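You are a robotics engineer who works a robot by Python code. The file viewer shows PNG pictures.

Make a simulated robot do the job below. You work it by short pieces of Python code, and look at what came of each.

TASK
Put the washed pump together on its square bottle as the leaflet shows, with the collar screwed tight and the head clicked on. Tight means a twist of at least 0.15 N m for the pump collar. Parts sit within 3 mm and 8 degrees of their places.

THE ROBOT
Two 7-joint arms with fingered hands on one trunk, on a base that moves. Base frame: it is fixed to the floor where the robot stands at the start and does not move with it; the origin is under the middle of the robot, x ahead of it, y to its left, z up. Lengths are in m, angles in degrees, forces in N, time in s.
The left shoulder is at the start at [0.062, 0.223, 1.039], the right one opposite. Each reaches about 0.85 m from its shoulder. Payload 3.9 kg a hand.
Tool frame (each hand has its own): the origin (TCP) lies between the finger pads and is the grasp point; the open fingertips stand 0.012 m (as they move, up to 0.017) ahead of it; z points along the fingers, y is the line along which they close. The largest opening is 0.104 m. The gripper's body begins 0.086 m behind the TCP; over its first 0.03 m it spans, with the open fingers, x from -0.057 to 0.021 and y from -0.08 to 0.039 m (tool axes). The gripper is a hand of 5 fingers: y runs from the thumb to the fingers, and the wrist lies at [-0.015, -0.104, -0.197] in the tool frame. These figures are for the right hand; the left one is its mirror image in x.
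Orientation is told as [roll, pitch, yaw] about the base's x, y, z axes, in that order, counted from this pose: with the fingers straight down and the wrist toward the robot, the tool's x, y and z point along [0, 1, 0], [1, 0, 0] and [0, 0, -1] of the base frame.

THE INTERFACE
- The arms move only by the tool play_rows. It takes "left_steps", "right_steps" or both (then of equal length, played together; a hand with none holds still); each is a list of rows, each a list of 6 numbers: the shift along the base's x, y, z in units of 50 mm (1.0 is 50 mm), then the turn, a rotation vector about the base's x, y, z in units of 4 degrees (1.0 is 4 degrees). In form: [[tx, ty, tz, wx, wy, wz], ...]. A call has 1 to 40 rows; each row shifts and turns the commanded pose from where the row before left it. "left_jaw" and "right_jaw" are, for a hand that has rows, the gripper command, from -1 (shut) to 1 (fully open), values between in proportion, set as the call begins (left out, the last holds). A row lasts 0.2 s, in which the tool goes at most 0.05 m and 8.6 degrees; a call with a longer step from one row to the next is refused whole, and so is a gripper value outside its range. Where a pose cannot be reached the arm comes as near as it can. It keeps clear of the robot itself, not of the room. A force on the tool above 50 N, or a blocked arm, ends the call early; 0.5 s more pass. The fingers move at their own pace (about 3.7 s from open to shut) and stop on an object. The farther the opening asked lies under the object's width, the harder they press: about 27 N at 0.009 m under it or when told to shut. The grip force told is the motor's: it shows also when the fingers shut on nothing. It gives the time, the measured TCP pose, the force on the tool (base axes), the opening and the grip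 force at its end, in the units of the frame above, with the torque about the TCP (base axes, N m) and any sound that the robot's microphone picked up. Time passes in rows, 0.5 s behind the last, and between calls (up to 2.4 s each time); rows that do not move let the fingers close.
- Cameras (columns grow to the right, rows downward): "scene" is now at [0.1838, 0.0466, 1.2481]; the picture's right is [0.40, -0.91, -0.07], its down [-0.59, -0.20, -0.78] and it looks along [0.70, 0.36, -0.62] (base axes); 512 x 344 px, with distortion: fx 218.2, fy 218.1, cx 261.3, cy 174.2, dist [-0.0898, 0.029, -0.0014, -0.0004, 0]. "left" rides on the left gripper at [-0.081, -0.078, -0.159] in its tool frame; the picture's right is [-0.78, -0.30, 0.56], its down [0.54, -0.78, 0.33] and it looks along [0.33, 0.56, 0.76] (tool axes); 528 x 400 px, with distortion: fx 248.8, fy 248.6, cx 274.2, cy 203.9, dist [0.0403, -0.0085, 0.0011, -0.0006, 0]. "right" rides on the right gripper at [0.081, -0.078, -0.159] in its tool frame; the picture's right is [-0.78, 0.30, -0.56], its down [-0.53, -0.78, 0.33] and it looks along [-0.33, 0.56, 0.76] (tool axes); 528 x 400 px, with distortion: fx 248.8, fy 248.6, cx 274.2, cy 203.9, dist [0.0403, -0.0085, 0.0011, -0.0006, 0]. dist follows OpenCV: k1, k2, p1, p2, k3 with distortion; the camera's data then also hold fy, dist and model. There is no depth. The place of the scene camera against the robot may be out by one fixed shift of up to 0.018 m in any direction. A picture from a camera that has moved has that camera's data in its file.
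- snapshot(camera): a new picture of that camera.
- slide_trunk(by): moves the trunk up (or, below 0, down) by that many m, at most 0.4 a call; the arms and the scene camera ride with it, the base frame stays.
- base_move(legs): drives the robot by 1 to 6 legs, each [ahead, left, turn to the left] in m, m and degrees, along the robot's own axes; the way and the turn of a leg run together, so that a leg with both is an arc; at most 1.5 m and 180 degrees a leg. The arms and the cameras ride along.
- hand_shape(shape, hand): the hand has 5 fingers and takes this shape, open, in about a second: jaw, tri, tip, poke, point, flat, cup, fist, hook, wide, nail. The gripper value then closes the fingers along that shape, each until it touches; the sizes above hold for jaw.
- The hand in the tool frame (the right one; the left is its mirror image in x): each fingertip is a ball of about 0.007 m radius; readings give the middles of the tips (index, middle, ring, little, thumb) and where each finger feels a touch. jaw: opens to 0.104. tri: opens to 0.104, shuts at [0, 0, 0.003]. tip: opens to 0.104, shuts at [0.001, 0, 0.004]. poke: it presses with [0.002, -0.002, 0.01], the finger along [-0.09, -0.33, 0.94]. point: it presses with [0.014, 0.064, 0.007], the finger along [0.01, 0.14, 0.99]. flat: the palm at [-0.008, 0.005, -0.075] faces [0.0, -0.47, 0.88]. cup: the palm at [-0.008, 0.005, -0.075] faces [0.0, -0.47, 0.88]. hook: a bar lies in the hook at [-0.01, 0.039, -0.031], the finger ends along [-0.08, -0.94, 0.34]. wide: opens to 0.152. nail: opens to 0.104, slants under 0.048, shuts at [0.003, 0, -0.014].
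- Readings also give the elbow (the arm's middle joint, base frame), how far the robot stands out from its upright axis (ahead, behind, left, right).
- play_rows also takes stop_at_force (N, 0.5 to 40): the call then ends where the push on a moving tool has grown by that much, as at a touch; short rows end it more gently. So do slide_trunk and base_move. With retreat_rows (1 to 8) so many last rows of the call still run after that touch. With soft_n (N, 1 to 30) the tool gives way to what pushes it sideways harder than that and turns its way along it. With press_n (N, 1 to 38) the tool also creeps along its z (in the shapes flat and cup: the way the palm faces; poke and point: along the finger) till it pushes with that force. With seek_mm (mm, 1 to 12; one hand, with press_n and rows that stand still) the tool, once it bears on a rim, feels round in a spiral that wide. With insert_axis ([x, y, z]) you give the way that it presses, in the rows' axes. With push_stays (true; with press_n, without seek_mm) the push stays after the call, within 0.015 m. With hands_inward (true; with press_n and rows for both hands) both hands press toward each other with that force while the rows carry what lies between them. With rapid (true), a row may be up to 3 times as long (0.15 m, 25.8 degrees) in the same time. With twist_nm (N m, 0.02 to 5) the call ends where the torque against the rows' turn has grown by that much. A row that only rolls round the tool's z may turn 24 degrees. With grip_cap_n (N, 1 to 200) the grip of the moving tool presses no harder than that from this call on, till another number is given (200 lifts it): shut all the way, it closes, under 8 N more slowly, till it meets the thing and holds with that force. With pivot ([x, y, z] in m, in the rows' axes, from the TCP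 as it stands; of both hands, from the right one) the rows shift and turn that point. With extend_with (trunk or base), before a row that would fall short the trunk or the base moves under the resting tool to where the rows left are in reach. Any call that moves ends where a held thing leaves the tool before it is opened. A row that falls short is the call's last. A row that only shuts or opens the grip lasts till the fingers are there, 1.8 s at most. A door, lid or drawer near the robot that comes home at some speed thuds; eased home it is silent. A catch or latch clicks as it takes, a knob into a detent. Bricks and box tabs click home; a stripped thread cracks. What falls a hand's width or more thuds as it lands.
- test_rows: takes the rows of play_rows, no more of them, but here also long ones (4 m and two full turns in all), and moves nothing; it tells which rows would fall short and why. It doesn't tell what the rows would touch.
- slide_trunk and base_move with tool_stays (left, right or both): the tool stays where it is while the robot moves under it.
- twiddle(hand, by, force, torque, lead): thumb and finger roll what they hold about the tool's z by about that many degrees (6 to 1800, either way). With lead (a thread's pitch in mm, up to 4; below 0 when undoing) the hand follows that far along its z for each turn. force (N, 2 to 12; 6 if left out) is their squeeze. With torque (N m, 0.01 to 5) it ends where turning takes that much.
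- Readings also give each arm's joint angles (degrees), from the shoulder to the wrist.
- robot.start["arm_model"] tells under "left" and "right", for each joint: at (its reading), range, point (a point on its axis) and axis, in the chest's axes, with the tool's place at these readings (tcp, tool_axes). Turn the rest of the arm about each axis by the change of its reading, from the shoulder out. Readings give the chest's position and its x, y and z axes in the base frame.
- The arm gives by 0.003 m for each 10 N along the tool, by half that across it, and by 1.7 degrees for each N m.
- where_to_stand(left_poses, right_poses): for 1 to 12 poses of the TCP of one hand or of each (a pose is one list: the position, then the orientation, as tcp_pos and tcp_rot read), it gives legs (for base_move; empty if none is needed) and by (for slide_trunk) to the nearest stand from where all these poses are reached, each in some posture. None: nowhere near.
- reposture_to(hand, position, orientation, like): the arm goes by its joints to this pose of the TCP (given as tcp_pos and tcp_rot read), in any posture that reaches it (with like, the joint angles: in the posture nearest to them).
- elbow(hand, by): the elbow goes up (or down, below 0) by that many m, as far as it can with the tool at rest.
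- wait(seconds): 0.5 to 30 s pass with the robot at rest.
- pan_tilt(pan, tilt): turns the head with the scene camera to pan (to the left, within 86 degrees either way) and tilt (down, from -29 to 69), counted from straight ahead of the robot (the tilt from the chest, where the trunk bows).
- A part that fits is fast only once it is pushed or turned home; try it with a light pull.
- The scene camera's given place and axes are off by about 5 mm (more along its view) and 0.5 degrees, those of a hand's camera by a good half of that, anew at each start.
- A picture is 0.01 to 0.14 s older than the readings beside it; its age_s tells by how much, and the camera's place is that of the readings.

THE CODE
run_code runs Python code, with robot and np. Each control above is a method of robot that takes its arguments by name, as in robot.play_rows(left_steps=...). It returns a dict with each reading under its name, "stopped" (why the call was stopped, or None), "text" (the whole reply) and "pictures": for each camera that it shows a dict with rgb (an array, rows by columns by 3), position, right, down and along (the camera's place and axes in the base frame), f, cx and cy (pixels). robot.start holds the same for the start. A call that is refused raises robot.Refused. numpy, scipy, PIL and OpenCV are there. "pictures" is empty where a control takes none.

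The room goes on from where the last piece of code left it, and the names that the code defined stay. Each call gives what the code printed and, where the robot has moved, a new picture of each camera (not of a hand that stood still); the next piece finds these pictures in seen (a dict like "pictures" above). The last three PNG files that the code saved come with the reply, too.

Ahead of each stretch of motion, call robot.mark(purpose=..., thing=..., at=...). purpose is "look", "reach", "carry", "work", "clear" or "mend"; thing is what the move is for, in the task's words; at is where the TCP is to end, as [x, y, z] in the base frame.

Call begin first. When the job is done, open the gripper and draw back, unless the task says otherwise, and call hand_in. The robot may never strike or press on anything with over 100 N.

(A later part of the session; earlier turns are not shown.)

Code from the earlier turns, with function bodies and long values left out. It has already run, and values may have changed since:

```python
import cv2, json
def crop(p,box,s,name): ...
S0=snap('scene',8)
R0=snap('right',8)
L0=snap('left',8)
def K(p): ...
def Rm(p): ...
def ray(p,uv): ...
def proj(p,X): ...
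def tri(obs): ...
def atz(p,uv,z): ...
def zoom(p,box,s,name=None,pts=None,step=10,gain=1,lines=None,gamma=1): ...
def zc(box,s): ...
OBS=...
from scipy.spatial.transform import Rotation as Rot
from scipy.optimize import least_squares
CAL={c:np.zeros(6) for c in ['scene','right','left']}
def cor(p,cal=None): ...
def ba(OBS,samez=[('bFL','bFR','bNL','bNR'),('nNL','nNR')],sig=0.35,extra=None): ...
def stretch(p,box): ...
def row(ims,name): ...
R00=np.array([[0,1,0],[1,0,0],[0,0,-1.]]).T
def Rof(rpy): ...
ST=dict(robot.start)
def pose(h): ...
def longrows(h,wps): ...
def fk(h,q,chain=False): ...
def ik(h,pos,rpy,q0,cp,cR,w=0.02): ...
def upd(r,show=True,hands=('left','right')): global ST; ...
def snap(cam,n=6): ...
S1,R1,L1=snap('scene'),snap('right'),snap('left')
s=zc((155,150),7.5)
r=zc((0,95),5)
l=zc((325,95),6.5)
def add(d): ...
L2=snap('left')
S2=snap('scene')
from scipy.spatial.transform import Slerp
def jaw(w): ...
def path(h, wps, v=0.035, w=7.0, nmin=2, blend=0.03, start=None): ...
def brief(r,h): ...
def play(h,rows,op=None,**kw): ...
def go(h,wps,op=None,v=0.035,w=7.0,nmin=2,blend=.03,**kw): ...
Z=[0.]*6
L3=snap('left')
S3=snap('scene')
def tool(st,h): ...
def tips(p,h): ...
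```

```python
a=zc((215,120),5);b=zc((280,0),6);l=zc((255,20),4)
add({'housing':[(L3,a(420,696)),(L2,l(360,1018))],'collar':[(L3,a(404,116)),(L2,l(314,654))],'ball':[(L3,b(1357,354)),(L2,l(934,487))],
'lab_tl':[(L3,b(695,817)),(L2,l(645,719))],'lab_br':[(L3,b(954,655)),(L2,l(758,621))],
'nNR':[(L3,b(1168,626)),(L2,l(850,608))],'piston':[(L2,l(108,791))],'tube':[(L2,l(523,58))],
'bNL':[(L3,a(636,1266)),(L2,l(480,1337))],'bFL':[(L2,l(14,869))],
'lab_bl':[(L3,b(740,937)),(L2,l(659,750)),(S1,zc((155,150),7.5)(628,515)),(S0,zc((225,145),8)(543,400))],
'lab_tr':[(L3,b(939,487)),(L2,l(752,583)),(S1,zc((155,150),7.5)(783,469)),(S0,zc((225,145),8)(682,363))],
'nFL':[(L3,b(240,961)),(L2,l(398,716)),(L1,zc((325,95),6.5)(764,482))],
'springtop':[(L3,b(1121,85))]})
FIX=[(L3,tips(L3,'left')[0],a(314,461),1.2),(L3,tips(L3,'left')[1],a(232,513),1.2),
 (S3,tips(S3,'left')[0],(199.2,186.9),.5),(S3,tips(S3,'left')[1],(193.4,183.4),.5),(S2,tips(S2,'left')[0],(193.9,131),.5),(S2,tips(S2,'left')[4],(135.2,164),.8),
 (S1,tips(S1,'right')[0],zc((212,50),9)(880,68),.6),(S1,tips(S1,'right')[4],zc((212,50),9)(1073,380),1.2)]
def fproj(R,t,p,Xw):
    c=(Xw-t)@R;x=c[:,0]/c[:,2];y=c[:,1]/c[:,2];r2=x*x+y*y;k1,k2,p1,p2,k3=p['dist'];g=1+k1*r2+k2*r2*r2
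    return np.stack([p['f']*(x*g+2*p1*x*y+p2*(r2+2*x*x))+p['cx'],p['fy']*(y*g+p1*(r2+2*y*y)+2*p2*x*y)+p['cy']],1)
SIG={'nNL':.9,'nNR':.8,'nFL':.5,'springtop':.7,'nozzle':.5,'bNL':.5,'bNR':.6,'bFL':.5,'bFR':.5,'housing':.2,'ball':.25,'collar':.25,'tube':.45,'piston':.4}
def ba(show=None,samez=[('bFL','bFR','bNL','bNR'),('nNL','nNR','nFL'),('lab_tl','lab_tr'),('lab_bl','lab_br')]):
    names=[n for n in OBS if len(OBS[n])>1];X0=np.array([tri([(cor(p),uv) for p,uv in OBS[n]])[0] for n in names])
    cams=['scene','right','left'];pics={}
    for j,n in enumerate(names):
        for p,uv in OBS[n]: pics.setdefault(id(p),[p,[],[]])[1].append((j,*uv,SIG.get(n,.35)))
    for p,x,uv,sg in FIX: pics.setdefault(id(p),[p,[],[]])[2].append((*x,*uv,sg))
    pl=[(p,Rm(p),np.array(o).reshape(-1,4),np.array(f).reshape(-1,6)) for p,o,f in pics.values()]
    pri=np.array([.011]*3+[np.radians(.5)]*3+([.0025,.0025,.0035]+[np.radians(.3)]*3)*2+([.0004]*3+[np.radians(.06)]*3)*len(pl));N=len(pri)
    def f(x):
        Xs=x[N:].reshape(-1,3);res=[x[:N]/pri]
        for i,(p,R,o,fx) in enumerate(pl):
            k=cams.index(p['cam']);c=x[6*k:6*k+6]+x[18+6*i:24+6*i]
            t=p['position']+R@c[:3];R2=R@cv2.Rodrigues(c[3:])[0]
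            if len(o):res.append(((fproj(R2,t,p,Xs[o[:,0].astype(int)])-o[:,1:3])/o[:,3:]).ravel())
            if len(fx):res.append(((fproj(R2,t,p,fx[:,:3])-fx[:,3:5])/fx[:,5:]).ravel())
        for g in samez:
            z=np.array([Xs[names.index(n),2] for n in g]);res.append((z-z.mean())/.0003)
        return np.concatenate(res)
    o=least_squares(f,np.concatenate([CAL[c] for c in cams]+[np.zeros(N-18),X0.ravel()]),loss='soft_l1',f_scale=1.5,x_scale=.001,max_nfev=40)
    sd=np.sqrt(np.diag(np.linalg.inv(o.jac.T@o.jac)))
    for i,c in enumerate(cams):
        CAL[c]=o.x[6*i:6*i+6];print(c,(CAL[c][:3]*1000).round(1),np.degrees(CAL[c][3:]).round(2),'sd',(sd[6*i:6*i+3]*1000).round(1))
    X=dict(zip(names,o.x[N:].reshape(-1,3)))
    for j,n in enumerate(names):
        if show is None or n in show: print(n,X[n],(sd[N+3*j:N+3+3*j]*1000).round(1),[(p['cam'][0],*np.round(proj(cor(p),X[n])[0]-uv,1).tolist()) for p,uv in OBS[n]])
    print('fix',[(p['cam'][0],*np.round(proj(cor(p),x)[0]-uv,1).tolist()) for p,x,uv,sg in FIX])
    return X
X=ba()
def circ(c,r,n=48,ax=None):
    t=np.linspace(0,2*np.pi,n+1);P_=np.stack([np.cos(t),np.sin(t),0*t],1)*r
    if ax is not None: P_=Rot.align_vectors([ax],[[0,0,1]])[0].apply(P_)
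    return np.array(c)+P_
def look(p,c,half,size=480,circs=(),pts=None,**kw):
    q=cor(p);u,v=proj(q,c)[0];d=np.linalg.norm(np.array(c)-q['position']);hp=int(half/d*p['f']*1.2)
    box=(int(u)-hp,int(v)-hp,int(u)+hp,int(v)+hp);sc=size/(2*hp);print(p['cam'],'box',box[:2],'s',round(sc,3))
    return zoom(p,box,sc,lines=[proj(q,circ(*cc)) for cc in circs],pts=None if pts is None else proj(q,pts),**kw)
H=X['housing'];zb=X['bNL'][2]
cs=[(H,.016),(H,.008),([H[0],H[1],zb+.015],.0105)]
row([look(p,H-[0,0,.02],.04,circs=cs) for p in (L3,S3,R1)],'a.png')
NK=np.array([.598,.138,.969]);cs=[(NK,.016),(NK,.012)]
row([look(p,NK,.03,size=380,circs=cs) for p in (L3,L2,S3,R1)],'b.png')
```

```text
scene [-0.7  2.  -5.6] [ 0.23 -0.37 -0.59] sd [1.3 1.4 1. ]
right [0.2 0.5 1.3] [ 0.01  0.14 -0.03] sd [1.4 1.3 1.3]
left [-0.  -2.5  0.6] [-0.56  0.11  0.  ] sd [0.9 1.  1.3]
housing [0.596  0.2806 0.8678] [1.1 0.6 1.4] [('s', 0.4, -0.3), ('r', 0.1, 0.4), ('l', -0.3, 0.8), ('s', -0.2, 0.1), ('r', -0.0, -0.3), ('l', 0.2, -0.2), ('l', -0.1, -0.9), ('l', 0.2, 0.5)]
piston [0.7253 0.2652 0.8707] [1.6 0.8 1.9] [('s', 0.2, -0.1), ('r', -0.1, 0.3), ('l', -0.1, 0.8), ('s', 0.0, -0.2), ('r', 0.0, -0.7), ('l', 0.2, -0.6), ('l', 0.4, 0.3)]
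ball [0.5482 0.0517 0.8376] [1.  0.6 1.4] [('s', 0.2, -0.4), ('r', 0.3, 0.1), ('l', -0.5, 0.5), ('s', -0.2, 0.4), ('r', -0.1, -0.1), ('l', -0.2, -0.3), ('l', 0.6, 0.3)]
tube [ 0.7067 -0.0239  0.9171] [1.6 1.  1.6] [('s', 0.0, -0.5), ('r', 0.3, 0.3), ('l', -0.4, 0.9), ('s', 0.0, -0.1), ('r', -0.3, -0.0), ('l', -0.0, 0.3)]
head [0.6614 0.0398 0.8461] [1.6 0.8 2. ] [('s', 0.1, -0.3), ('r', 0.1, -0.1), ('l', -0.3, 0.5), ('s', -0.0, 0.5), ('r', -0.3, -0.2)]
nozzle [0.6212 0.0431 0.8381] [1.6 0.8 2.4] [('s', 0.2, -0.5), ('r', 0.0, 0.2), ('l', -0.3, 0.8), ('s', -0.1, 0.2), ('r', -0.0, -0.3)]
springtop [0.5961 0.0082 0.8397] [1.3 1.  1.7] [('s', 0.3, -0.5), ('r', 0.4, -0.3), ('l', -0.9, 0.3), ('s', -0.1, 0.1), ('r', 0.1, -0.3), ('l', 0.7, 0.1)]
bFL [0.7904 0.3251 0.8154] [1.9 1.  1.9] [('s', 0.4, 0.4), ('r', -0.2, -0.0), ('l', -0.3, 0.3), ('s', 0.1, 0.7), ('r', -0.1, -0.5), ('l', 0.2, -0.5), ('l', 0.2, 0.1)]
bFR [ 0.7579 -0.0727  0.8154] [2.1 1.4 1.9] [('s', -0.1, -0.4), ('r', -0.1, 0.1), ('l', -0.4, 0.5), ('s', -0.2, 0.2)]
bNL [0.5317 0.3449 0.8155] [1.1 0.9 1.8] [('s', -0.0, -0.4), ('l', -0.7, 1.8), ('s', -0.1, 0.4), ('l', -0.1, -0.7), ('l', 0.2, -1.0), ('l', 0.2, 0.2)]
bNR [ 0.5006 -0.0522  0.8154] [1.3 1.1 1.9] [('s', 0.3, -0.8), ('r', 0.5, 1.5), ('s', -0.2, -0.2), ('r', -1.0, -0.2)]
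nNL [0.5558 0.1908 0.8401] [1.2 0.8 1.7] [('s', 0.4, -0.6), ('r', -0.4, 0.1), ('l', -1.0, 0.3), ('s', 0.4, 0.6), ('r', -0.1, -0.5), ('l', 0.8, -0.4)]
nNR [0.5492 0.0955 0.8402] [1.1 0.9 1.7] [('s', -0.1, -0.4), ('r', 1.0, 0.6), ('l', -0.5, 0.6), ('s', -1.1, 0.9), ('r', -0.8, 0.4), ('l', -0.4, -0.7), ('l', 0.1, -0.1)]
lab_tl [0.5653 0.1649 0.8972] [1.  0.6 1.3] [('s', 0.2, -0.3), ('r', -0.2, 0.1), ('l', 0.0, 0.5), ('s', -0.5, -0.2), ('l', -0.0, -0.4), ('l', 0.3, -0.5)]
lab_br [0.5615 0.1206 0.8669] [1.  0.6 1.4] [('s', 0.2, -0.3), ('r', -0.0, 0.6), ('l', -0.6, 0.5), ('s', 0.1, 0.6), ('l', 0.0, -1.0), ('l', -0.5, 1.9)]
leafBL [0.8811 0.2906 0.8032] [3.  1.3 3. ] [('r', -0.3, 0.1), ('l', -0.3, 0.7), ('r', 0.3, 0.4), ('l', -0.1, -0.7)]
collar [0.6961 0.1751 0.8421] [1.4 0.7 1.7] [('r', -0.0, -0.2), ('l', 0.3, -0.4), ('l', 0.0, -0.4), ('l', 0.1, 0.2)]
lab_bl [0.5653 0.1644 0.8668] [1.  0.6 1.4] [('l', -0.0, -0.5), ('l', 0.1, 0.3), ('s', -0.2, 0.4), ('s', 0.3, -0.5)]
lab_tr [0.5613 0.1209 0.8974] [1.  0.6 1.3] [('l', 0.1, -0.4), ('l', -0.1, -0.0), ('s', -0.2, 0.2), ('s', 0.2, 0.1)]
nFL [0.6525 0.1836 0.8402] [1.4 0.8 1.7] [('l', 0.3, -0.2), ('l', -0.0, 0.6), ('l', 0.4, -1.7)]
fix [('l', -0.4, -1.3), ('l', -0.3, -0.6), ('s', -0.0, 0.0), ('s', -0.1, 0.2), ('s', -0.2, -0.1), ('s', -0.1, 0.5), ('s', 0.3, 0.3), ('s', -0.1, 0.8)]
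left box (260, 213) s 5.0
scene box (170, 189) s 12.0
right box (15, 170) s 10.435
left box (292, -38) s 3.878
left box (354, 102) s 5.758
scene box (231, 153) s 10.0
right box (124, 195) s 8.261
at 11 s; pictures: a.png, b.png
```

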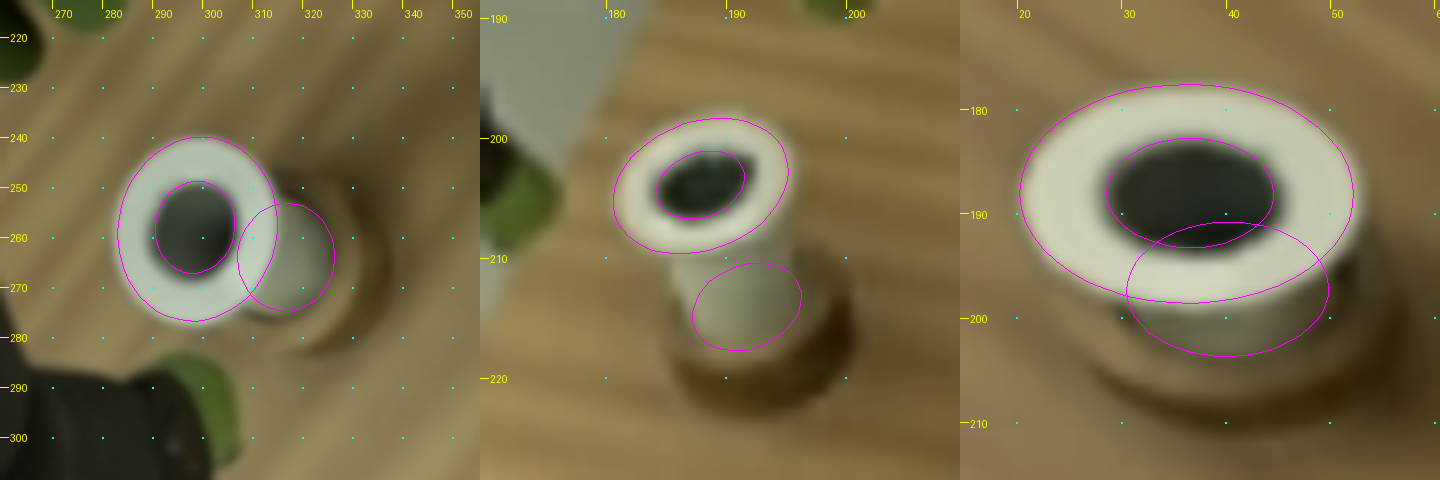

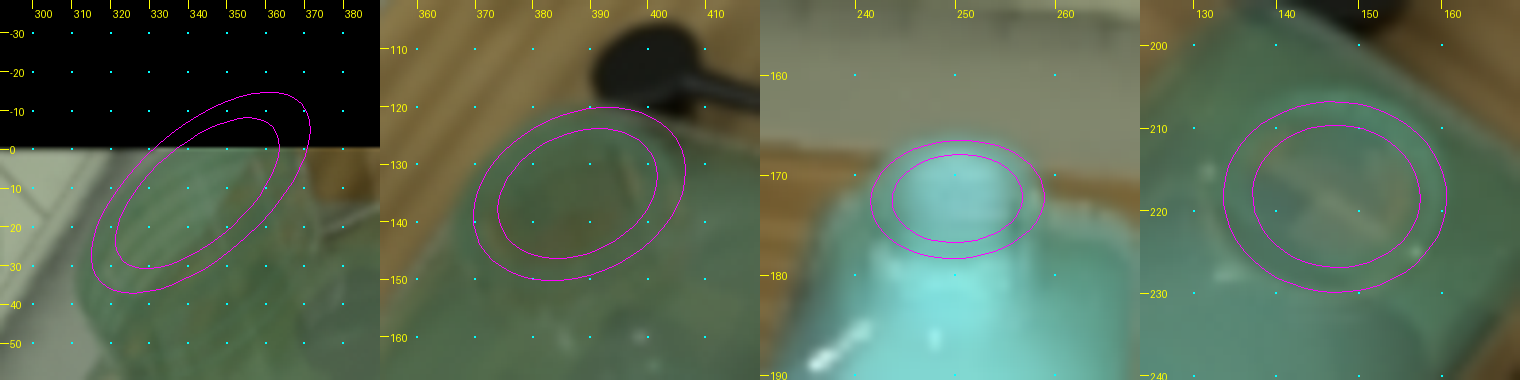

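```python
robot.mark(purpose='reach',thing='pump housing',at=[0.595,0.2812,0.869])
go('left',[([.5950,.2812,.869],[0,0,-30])],v=.012)
L4=snap('left');S4=snap('scene');R4=snap('right')
cs=[(H,.016),(H,.0085)]
row([look(p,H-[0,0,.0],.05,circs=cs,pts=tips(p,'left')) for p in (L4,S4,R4)],'a.png')
NK=np.array([.6008,.1397,.968]);cs=[(NK,.016),(NK,.012)]
row([look(p,NK,.03,size=380,circs=cs) for p in (L3,L2,S3,R1)],'b.png')
```

```text
t: 12.5 | left_tcp_pos: [0.5959, 0.2805, 0.8689] | left_tcp_rot: [0.2, 0.0, -29.8] | left_wrist_force: [0.1, 0.0, 0.3] | left_moment: [0.05, 0.04, 0.0] | left_opening: 0.0521 | left_grasp_force: 0.1 | left_shape: tri | left_fingertips: [[-0.0093, 0.033, 0.0039], [0.0087, 0.0327, 0.0036], [0.0255, -0.0072, -0.0552], [0.0359, -0.0079, -0.0624], [0.0003, -0.0342, 0.0032]] | left_joint angles: [94.7, 63.0, -77.2, 124.3, 72.1, -66.4, 34.0] | left joints allow a turn about the tool's z of: [200.0, -160.0] | stopped: None
left box (202, 173) s 3.158
scene box (162, 178) s 9.6
right box (6, 158) s 8.0
left box (288, -32) s 3.958
left box (350, 103) s 5.758
scene box (230, 152) s 10.0
right box (124, 193) s 8.261
at 13 s; pictures: scene, left, a.png, b.png
```

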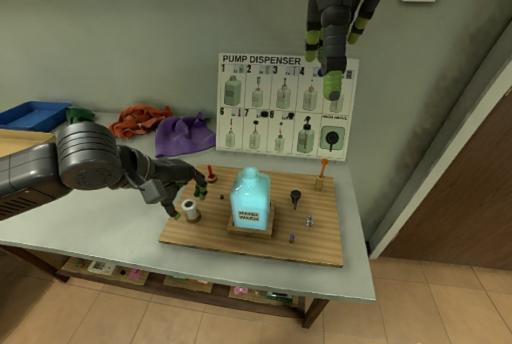

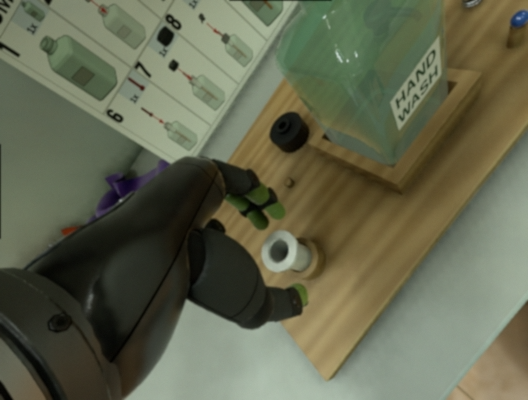

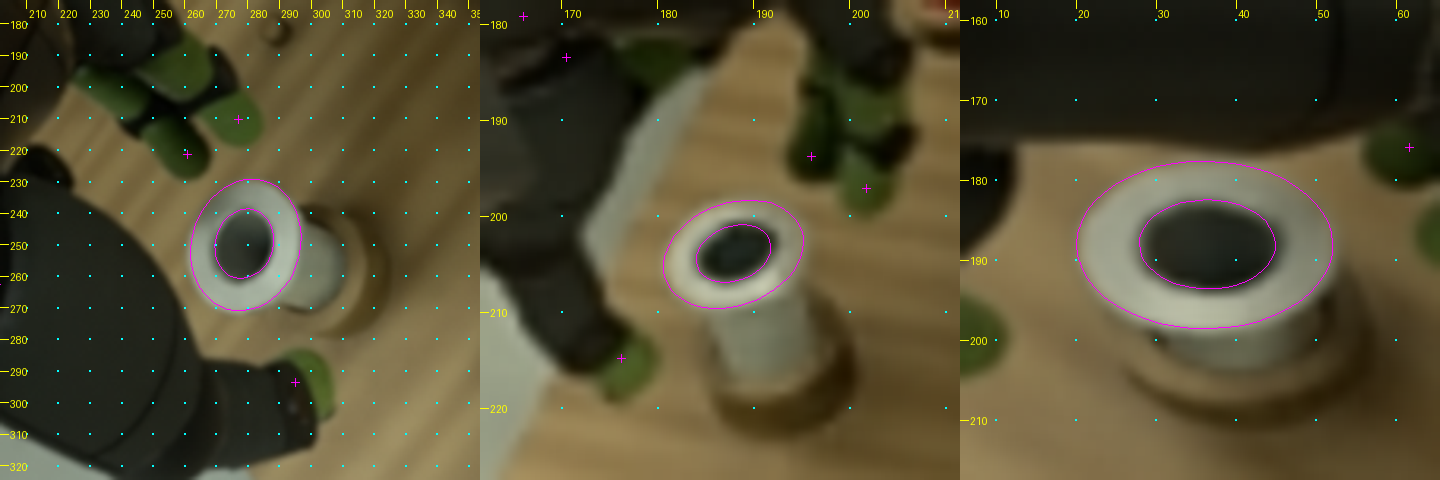

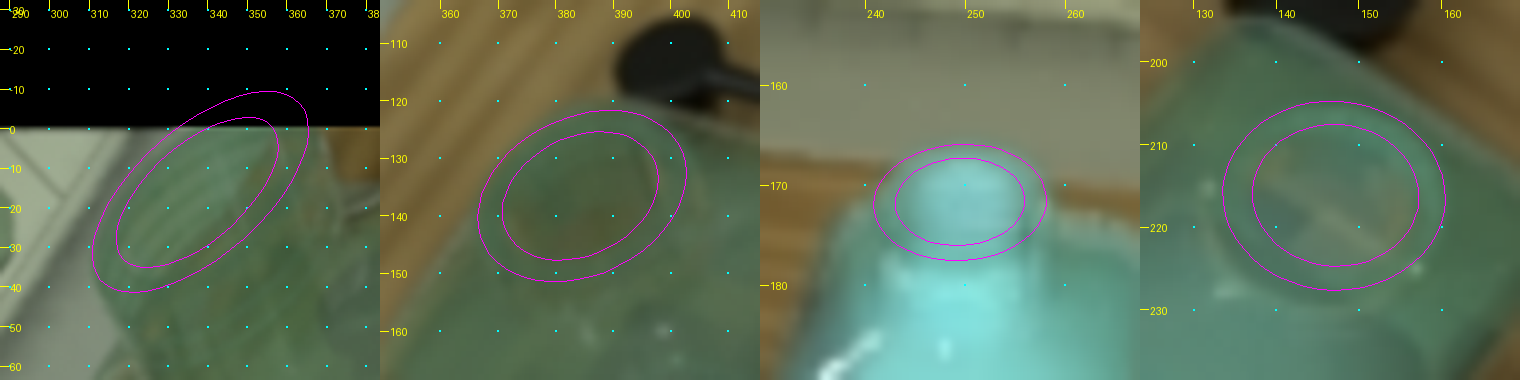

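```python
play('left',[Z]*4,op=0.0,grip_cap_n=6)
L5=snap('left');S5=snap('scene');R5=snap('right')
cs=[(H,.016),(H,.0085)]
row([look(p,H-[0,0,.0],.05,circs=cs,pts=tips(p,'left')) for p in (L5,S5,R5)],'a.png')
```

```text
t: 14.9 | left_tcp_pos: [0.5958, 0.2804, 0.869] | left_tcp_rot: [0.2, 0.0, -29.8] | left_wrist_force: [1.6, 0.1, -0.1] | left_mean force: [0.14, -0.07, 0.26] | left_moment: [0.01, -0.02, -0.01] | left_opening: 0.0248 | left_grasp_force: 5.8 | left_shape: tri | left_fingertips: [[-0.0086, 0.0167, 0.0044], [0.0094, 0.0196, 0.0038], [0.0256, -0.0075, -0.0631], [0.0369, -0.0068, -0.0698], [-0.0005, -0.0218, 0.0023]] | left_touch: [[-0.0067, 0.0122, 0.003], [0.0081, 0.0137, 0.003], -, -, [0.0009, -0.0162, 0.0025]] | left_joint angles: [94.7, 63.0, -77.2, 124.3, 72.1, -66.4, 34.0] | left joints allow a turn about the tool's z of: [200.0, -160.0] | stopped: None
left box (202, 173) s 3.158
scene box (162, 178) s 9.6
right box (6, 158) s 8.0
at 15 s; pictures: scene, left, a.png
```

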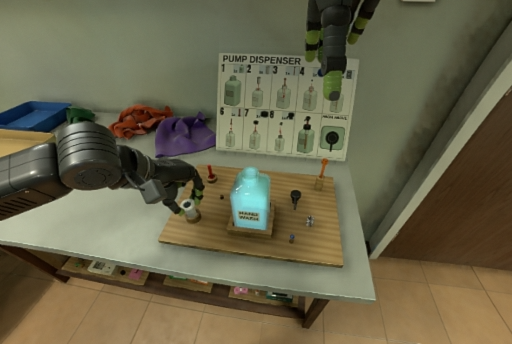

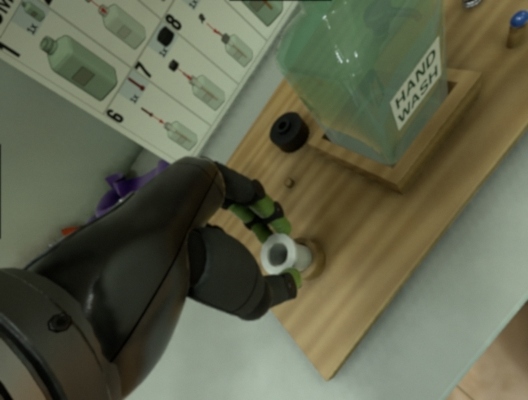

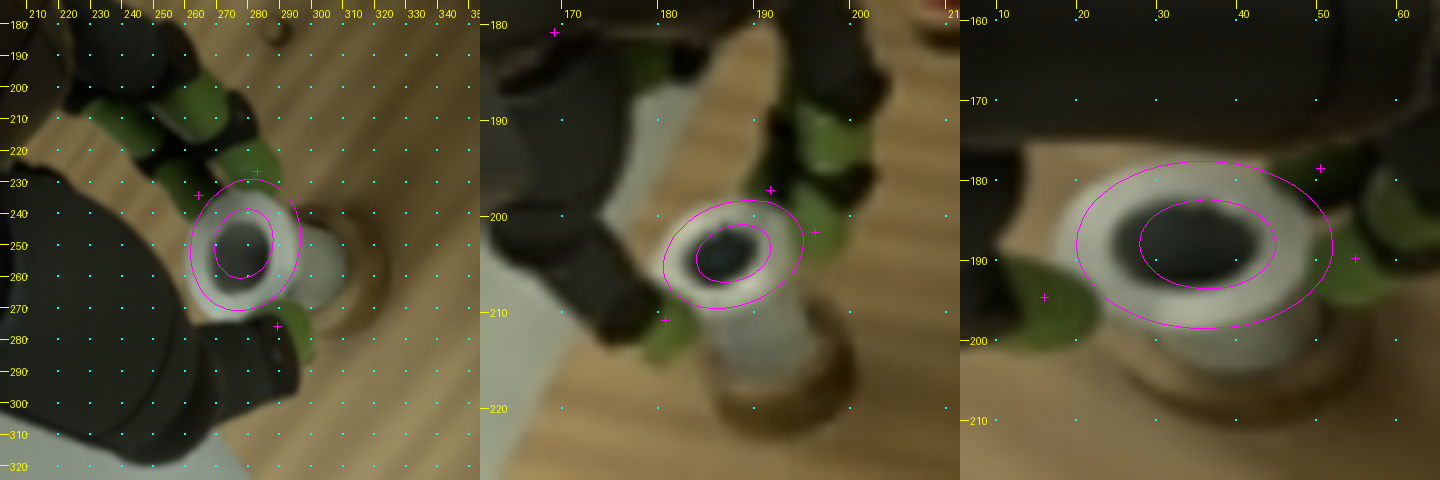

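```python
def both(lr,rr,lop=None,rop=None,ldelay=0,rdelay=0,test=True,**kw):
    lr=[Z]*ldelay+lr;rr=[Z]*rdelay+rr;n=max(len(lr),len(rr));lr=lr+[Z]*(n-len(lr));rr=rr+[Z]*(n-len(rr))
    a=dict(left_steps=lr,right_steps=rr)
    if test:
        t=robot.test_rows(**a)['text']
        if 'every row is in reach' not in t: print(t); raise Exception('short')
    if lop is not None:a['left_jaw']=jaw(lop)
    if rop is not None:a['right_jaw']=jaw(rop)
    r=upd(robot.play_rows(**a,**kw),False);brief(r,'both');return r
robot.mark(purpose='carry',thing='pump housing',at=[0.601,0.1395,1.034])
lr=path('left',[([.5958,.2804,1.04],[0,0,-30]),([.601,.1395,1.034],[0,0,-30])],v=.025,blend=.045)
rr=path('right',[([.59,-.05,1.12],[0,0,20]),([.61,-.05,1.01],[0,0,42])],v=.025,blend=.05)
both(lr,rr)
L6=snap('left');S6=snap('scene');R6=snap('right')
t,R=tool(ST,'left');Hh=t+R@[0,-.0015,.002]
cs=[(NK,.016),(NK,.012),(Hh,.016),(Hh-[0,0,.052],.0113)]
row([look(p,NK+[0,0,.03],.05,circs=cs) for p in (L6,S6,R6)],'a.png')
row([look(p,NK+[0,0,.03],.05) for p in (L6,S6,R6)],'b.png')
```

```text
t: 19.2 | left_tcp_pos: [0.601, 0.1389, 1.0345] | left_tcp_rot: [-0.1, -0.1, -30.3] | left_wrist_force: [0.5, -0.6, 0.2] | left_moment: [0.0, 0.02, 0.01] | left_opening: 0.0249 | left_grasp_force: 6.1 | left_shape: tri | left_fingertips: [[-0.0086, 0.0167, 0.0044], [0.0094, 0.0196, 0.0038], [0.0251, -0.0035, -0.0653], [0.0372, -0.0053, -0.0704], [-0.0005, -0.0218, 0.0023]] | left_touch: [[-0.008, 0.0123, 0.004], [0.0081, 0.0133, 0.004], -, -, [-0.0005, -0.0157, 0.0031]] | left_joint angles: [116.6, 34.0, -72.5, 108.7, 84.6, -84.7, 46.8] | right_tcp_pos: [0.6081, -0.0508, 1.0105] | right_tcp_rot: [0.2, 0.2, 42.1] | right_wrist_force: [0.6, 0.1, -0.2] | right_moment: [0.0, 0.02, -0.01] | right_opening: 0.1036 |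 right_grasp_force: 0.1 | right_shape: jaw | right_fingertips: [[0.0056, 0.0572, 0.0027], [-0.0108, 0.0592, 0.0043], [-0.0281, 0.0593, -0.0001], [-0.0428, 0.0572, -0.0192], [-0.0005, -0.0593, 0.0018]] | right_joint angles: [122.8, 51.6, -85.7, 110.1, -81.3, 70.5, -159.6] | left joints allow a turn about the tool's z of: [130.0, -150.0] | right joints allow a turn about the tool's z of: [350.0, -10.0] | stopped: None
left box (232, 193) s 3.636
scene box (213, 124) s 7.059
right box (117, -6) s 4.364
left box (232, 193) s 3.636
scene box (213, 124) s 7.059
right box (117, -6) s 4.364
at 19 s; pictures: scene, right, left, a.png, b.png
```

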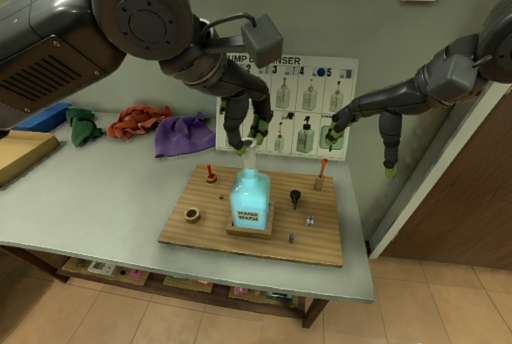

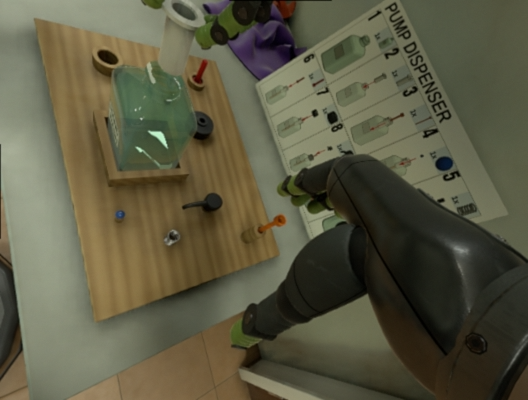

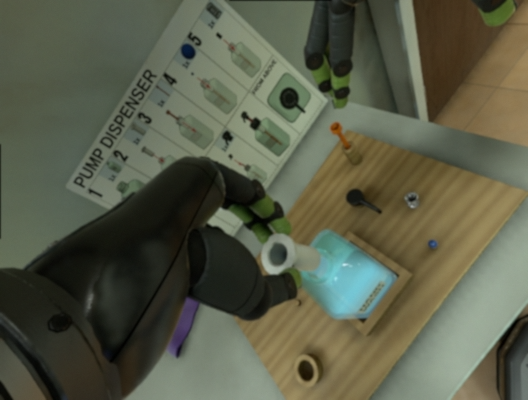

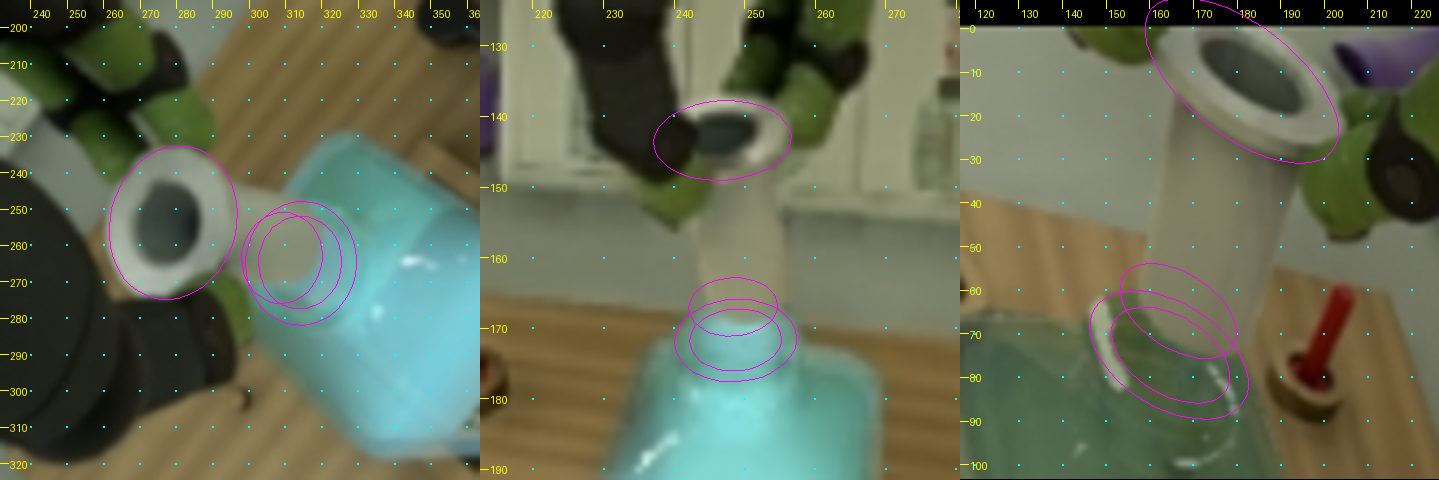

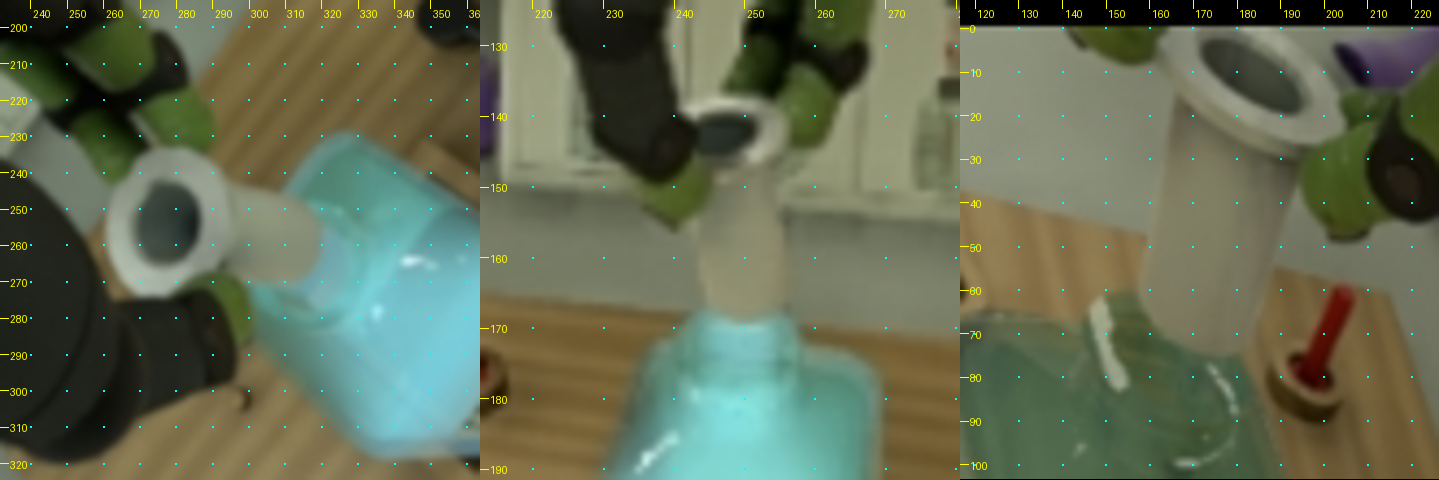

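```python
zoom(R6,(25,0,300,330),4.4,'a.png');zoom(L6,(250,110,528,400),4.8,'b.png')
row([zoom(stretch(R6,(135,30,200,110)),(135,0,210,110),7),zoom(stretch(L6,(280,235,340,295)),(255,220,340,300),7),zoom(S6,(235,130,265,185),14)],'c.png')
```

```text
at 19 s; pictures: a.png, b.png, c.png
```

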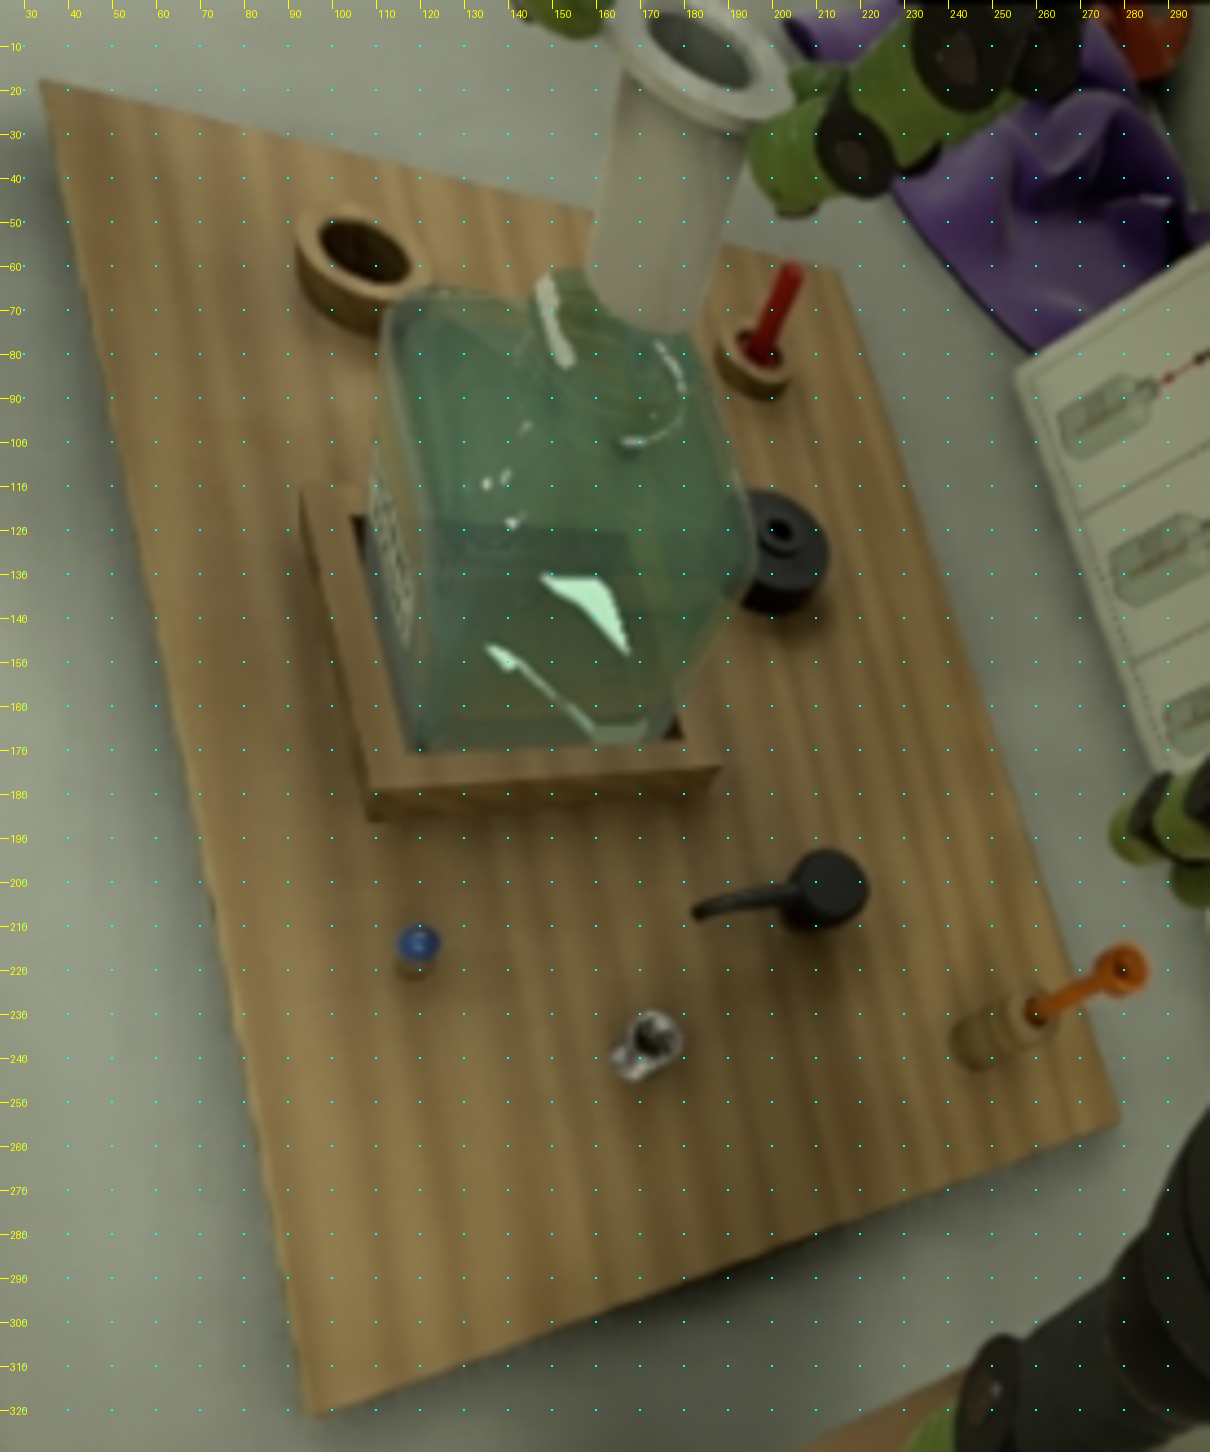

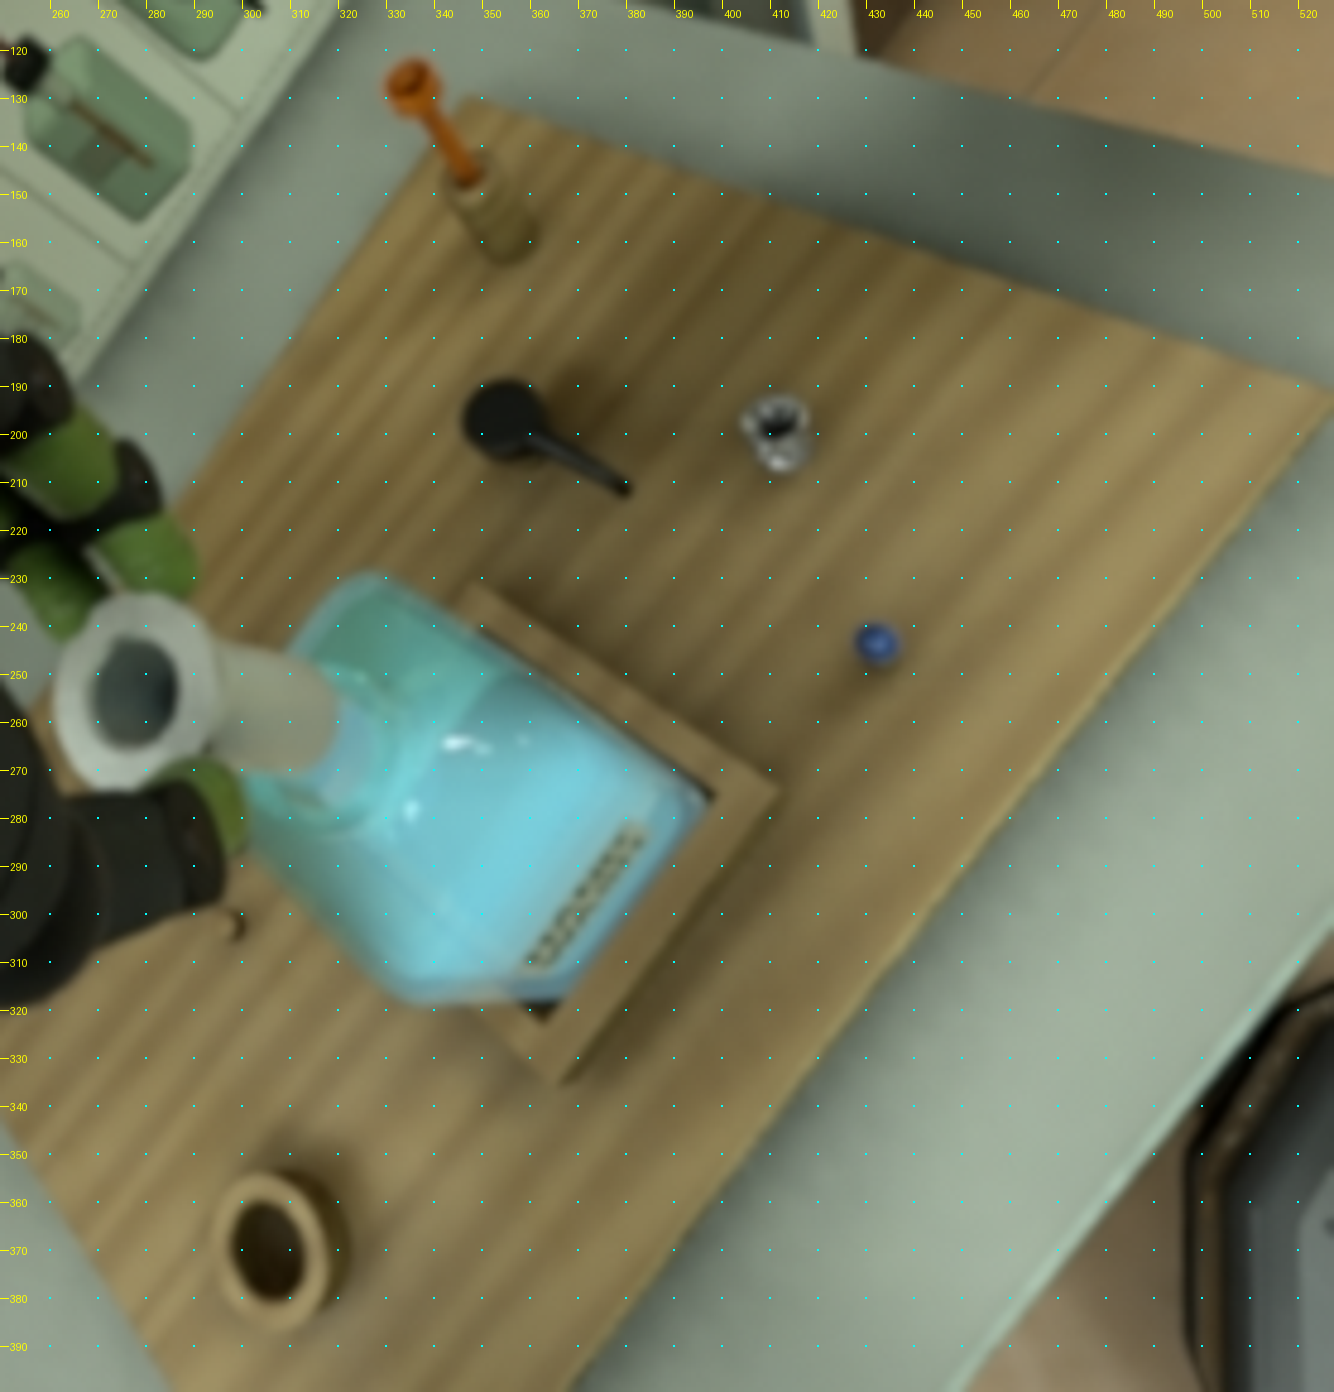

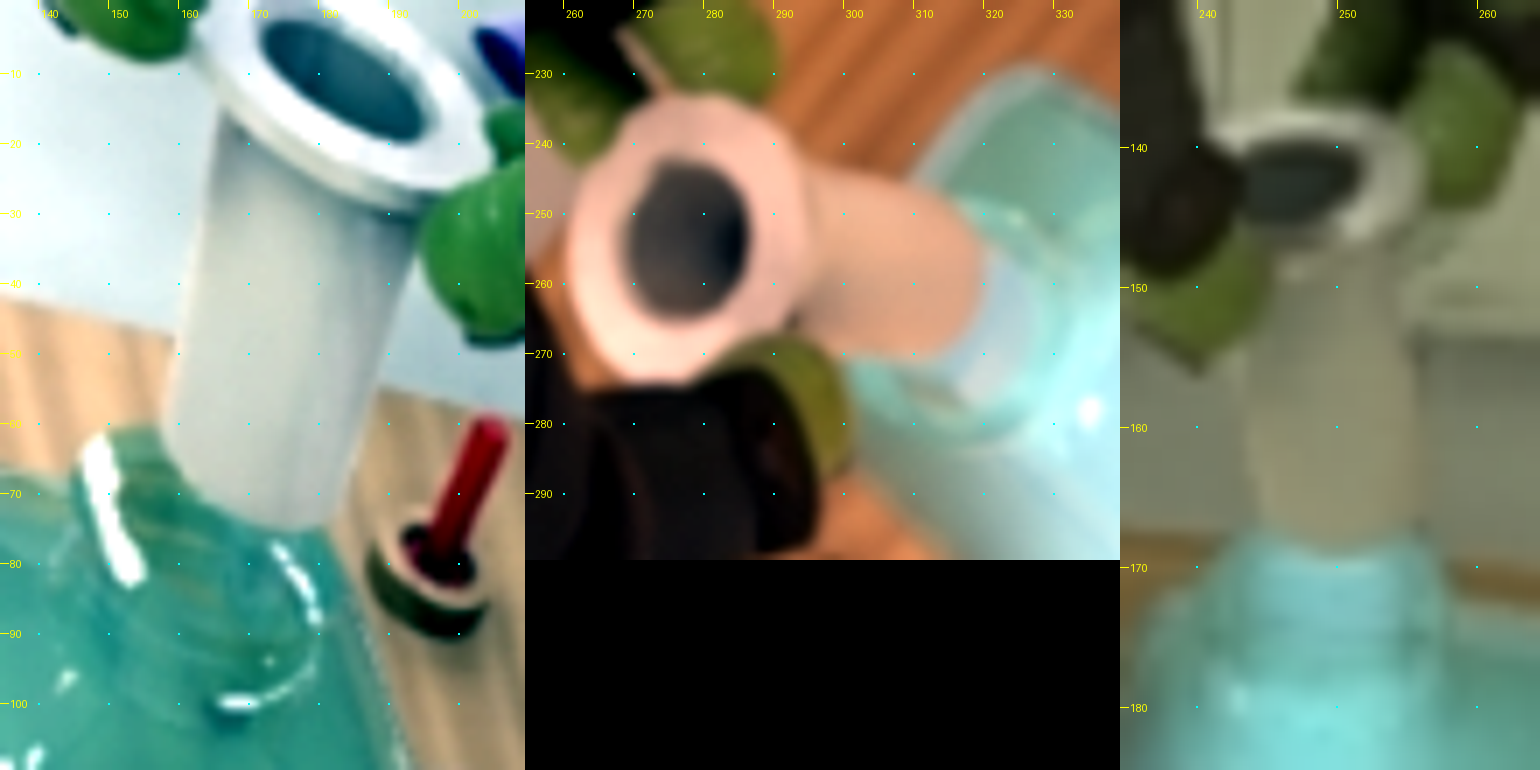

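```python
r=zc((25,0),4.4);l=zc((250,110),4.8)
add({'ball':[(R6,r(418.5,944)),(L6,l(877,643))],'head':[(R6,r(832,887)),(L6,l(502,415))],'tube':[(R6,r(1125,968)),(L6,l(410,80))],
'springtop':[(R6,r(655,1040)),(L6,l(776,423))],'nozzle':[(R6,r(700,911)),(L6,l(626,489))],'collar':[(R6,r(782,531))],'piston':[(R6,r(793,269))],
'bNL':[(R6,r(37,77))],'bNR':[(R6,r(309,1420))],'bFR':[(R6,r(1122,1126)),(L6,l(462,92))],'bFL':[(R6,r(838,268))],
'nNR':[(R6,r(371,792)),(L6,l(779,791))],'nNL':[(R6,r(300,482)),(L6,l(553,1088))],'nFR':[(R6,r(725,766)),(L6,l(468,582))],
'h6':[(R6,r(703,50)),(L6,l(134,692)),(S6,(247,142.4))]})
SIG['h6']=.5
FIX.append((R6,tips(R6,'right')[0],r(1141,833),1.2))
X=ba(show=['ball','head','tube','springtop','collar','piston','nozzle','h6','nNR','nNL','nFR','nFL','bNL','lab_tl','lab_br'])
def fitc(obs,c0,r=None,z=None,ax=None,rad0=.012):
    def un(x): 
        c=x[:3].copy()
        if z is not None:c[2]=z
        return c,(r or x[3])
    qs=[(cor(p),np.array(u,float)) for p,u in obs]
    def f(x):
        c,rr=un(x);res=[]
        for q,u in qs:
            C=proj(q,circ(c,rr,180,ax));A=C[:-1];D=C[1:]-A
            tt=np.clip(((u[:,None]-A)*D).sum(2)/(D*D).sum(1),0,1);E=u[:,None]-(A+tt[...,None]*D);d=np.linalg.norm(E,axis=2);i=d.argmin(1);k=np.arange(len(u))
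            res.append(d[k,i]*np.sign(D[i,0]*E[k,i,1]-D[i,1]*E[k,i,0]))
        return np.concatenate(res+[(x-np.r_[c0,rad0])*1.])
    o=least_squares(f,np.r_[c0,rad0],x_scale=.001,loss='soft_l1');return *un(o.x),np.abs(o.fun).max().round(2)
r=zc((135,0),7);l=lambda x,y:zc((255,220),7)(x-525,y);s=lambda x,y:zc((235,130),14)(x-1120,y)
ob=[(R6,[r(160,425),r(170,465),r(200,497),r(250,522),r(300,529),r(330,518)]),(L6,[l(940,192),l(972,220),l(985,265),l(975,320),l(945,354),l(910,364)]),(S6,[s(1260,520),s(1290,545),s(1340,557),s(1400,540),s(1418,515)])]
print('bottom',fitc(ob,[.603,.137,.984]))
on=[(R6,[r(78,470),r(95,436),r(140,424),r(333,560)]),(L6,[l(860,375),l(900,425),l(960,440),l(1020,425),l(1055,370),l(1062,320)]),(S6,[s(1215,590),s(1235,545),s(1430,545),s(1448,590)]),(L3,[b(188,200),b(200,140),b(240,80),b(330,5),b(200,245)])]
print('neck',fitc(on,NK,rad0=.016))
print('nest',np.mean([X[k] for k in('nNR','nNL','nFR','nFL')],0))
```

```text
scene [-1.8  2.3 -5.7] [ 0.24 -0.23 -0.53] sd [1.1 1.3 0.9]
right [-0.5  0.6  1.2] [-0.04  0.23  0.  ] sd [0.9 0.9 1.1]
left [-0.4 -2.4  1.3] [-0.46  0.18  0.08] sd [0.8 0.8 1. ]
piston [0.7258 0.2647 0.8702] [1.1 0.7 1.3] [('s', 0.2, -0.1), ('r', -0.1, 0.2), ('l', -0.1, 0.9), ('s', 0.1, -0.2), ('r', 0.2, -0.7), ('l', 0.3, -0.6), ('l', 0.4, 0.4), ('r', -0.1, 0.1)]
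ball [0.5481 0.0515 0.8371] [0.7 0.5 1.1] [('s', 0.1, -0.5), ('r', 0.2, 0.0), ('l', -0.4, 0.6), ('s', -0.1, 0.3), ('r', 0.0, -0.2), ('l', 0.1, -0.4), ('l', 0.7, 0.2), ('r', -0.3, 0.3), ('l', -0.5, -0.0)]
tube [ 0.7066 -0.0246  0.9165] [1.1 0.8 1.2] [('s', -0.0, -0.4), ('r', 0.3, 0.4), ('l', -0.3, 1.0), ('s', 0.1, 0.0), ('r', -0.2, 0.0), ('l', 0.1, 0.3), ('r', 0.2, -0.1), ('l', -0.3, 0.1)]
head [0.6624 0.0389 0.8446] [1.  0.6 1.5] [('s', 0.2, -0.1), ('r', 0.4, -0.1), ('l', -0.3, 0.5), ('s', 0.2, 0.5), ('r', 0.1, -0.5), ('r', -0.4, 0.0), ('l', -0.3, 0.1)]
nozzle [0.6211 0.0426 0.8378] [1.  0.6 1.7] [('s', 0.1, -0.5), ('r', 0.1, 0.2), ('l', -0.2, 0.8), ('s', 0.0, 0.2), ('r', 0.2, -0.3), ('r', -0.5, 0.3), ('l', -0.7, -0.0)]
springtop [0.5958 0.0079 0.8393] [0.9 0.7 1.4] [('s', 0.2, -0.4), ('r', 0.3, -0.3), ('l', -0.8, 0.6), ('s', -0.0, 0.2), ('r', 0.1, -0.2), ('l', 1.2, 0.0), ('r', -0.3, 0.0), ('l', -0.6, -0.7)]
bNL [0.5324 0.3449 0.815 ] [0.9 0.8 1.3] [('s', 0.0, -0.4), ('l', -0.7, 1.9), ('s', -0.0, 0.3), ('l', -0.0, -0.8), ('l', 0.4, -0.9), ('l', 0.3, 0.3), ('r', -0.4, 0.3)]
nNL [0.5565 0.1907 0.8397] [0.9 0.7 1.3] [('s', 0.4, -0.8), ('r', -0.3, -0.3), ('l', -1.1, 0.3), ('s', 0.6, 0.4), ('r', 0.2, -0.9), ('l', 0.6, -0.7), ('r', -0.8, 0.4), ('l', -0.0, -0.2)]
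nNR [0.5491 0.0955 0.8397] [0.8 0.6 1.3] [('s', -0.2, -0.3), ('r', 0.8, 0.5), ('l', -0.5, 0.9), ('s', -1.0, 1.0), ('r', -0.9, 0.3), ('l', 0.1, -0.6), ('l', 0.4, 0.1), ('r', 0.1, -0.0), ('l', -0.4, -0.8)]
lab_tl [0.5656 0.1647 0.8966] [0.8 0.5 1.1] [('s', 0.2, -0.3), ('r', -0.2, -0.1), ('l', 0.1, 0.6), ('s', -0.4, -0.2), ('l', 0.3, -0.4), ('l', 0.4, -0.5)]
lab_br [0.5617 0.1204 0.8662] [0.8 0.5 1.1] [('s', 0.2, -0.3), ('r', -0.0, 0.5), ('l', -0.6, 0.6), ('s', 0.3, 0.6), ('l', 0.3, -1.1), ('l', -0.4, 1.9)]
collar [0.6969 0.1745 0.841 ] [0.9 0.6 1.1] [('r', 0.3, -0.4), ('l', 0.3, -0.5), ('l', 0.2, -0.4), ('l', 0.1, 0.2), ('r', -0.5, 0.2)]
nFL [0.6528 0.1832 0.8397] [1.1 0.7 1.3] [('l', 0.5, -0.2), ('l', 0.0, 0.6), ('l', 0.4, -1.7)]
nFR [0.6461 0.0888 0.8378] [1.1 0.7 2.1] [('r', -0.1, 0.1), ('l', -0.1, 0.0)]
h6 [0.6008 0.1402 1.0328] [1.  0.7 1. ] [('r', -0.5, 0.2), ('l', -0.3, -0.3), ('s', -0.3, 0.1)]
fix [('l', -0.3, -1.0), ('l', -0.3, -0.3), ('s', -0.1, 0.0), ('s', -0.2, 0.2), ('s', -0.3, -0.2), ('s', -0.1, 0.4), ('s', 0.4, 0.3), ('s', 0.4, 0.6), ('r', -0.4, 2.2)]
bottom (array([0.6   , 0.1355, 0.9852]), np.float64(0.011261511271524334), np.float64(0.9))
neck (array([0.6007, 0.1394, 0.9667]), np.float64(0.016789295624849664), np.float64(1.38))
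nest [0.6011 0.1396 0.8392]
at 19 s; pictures: none, as the robot has not moved
```

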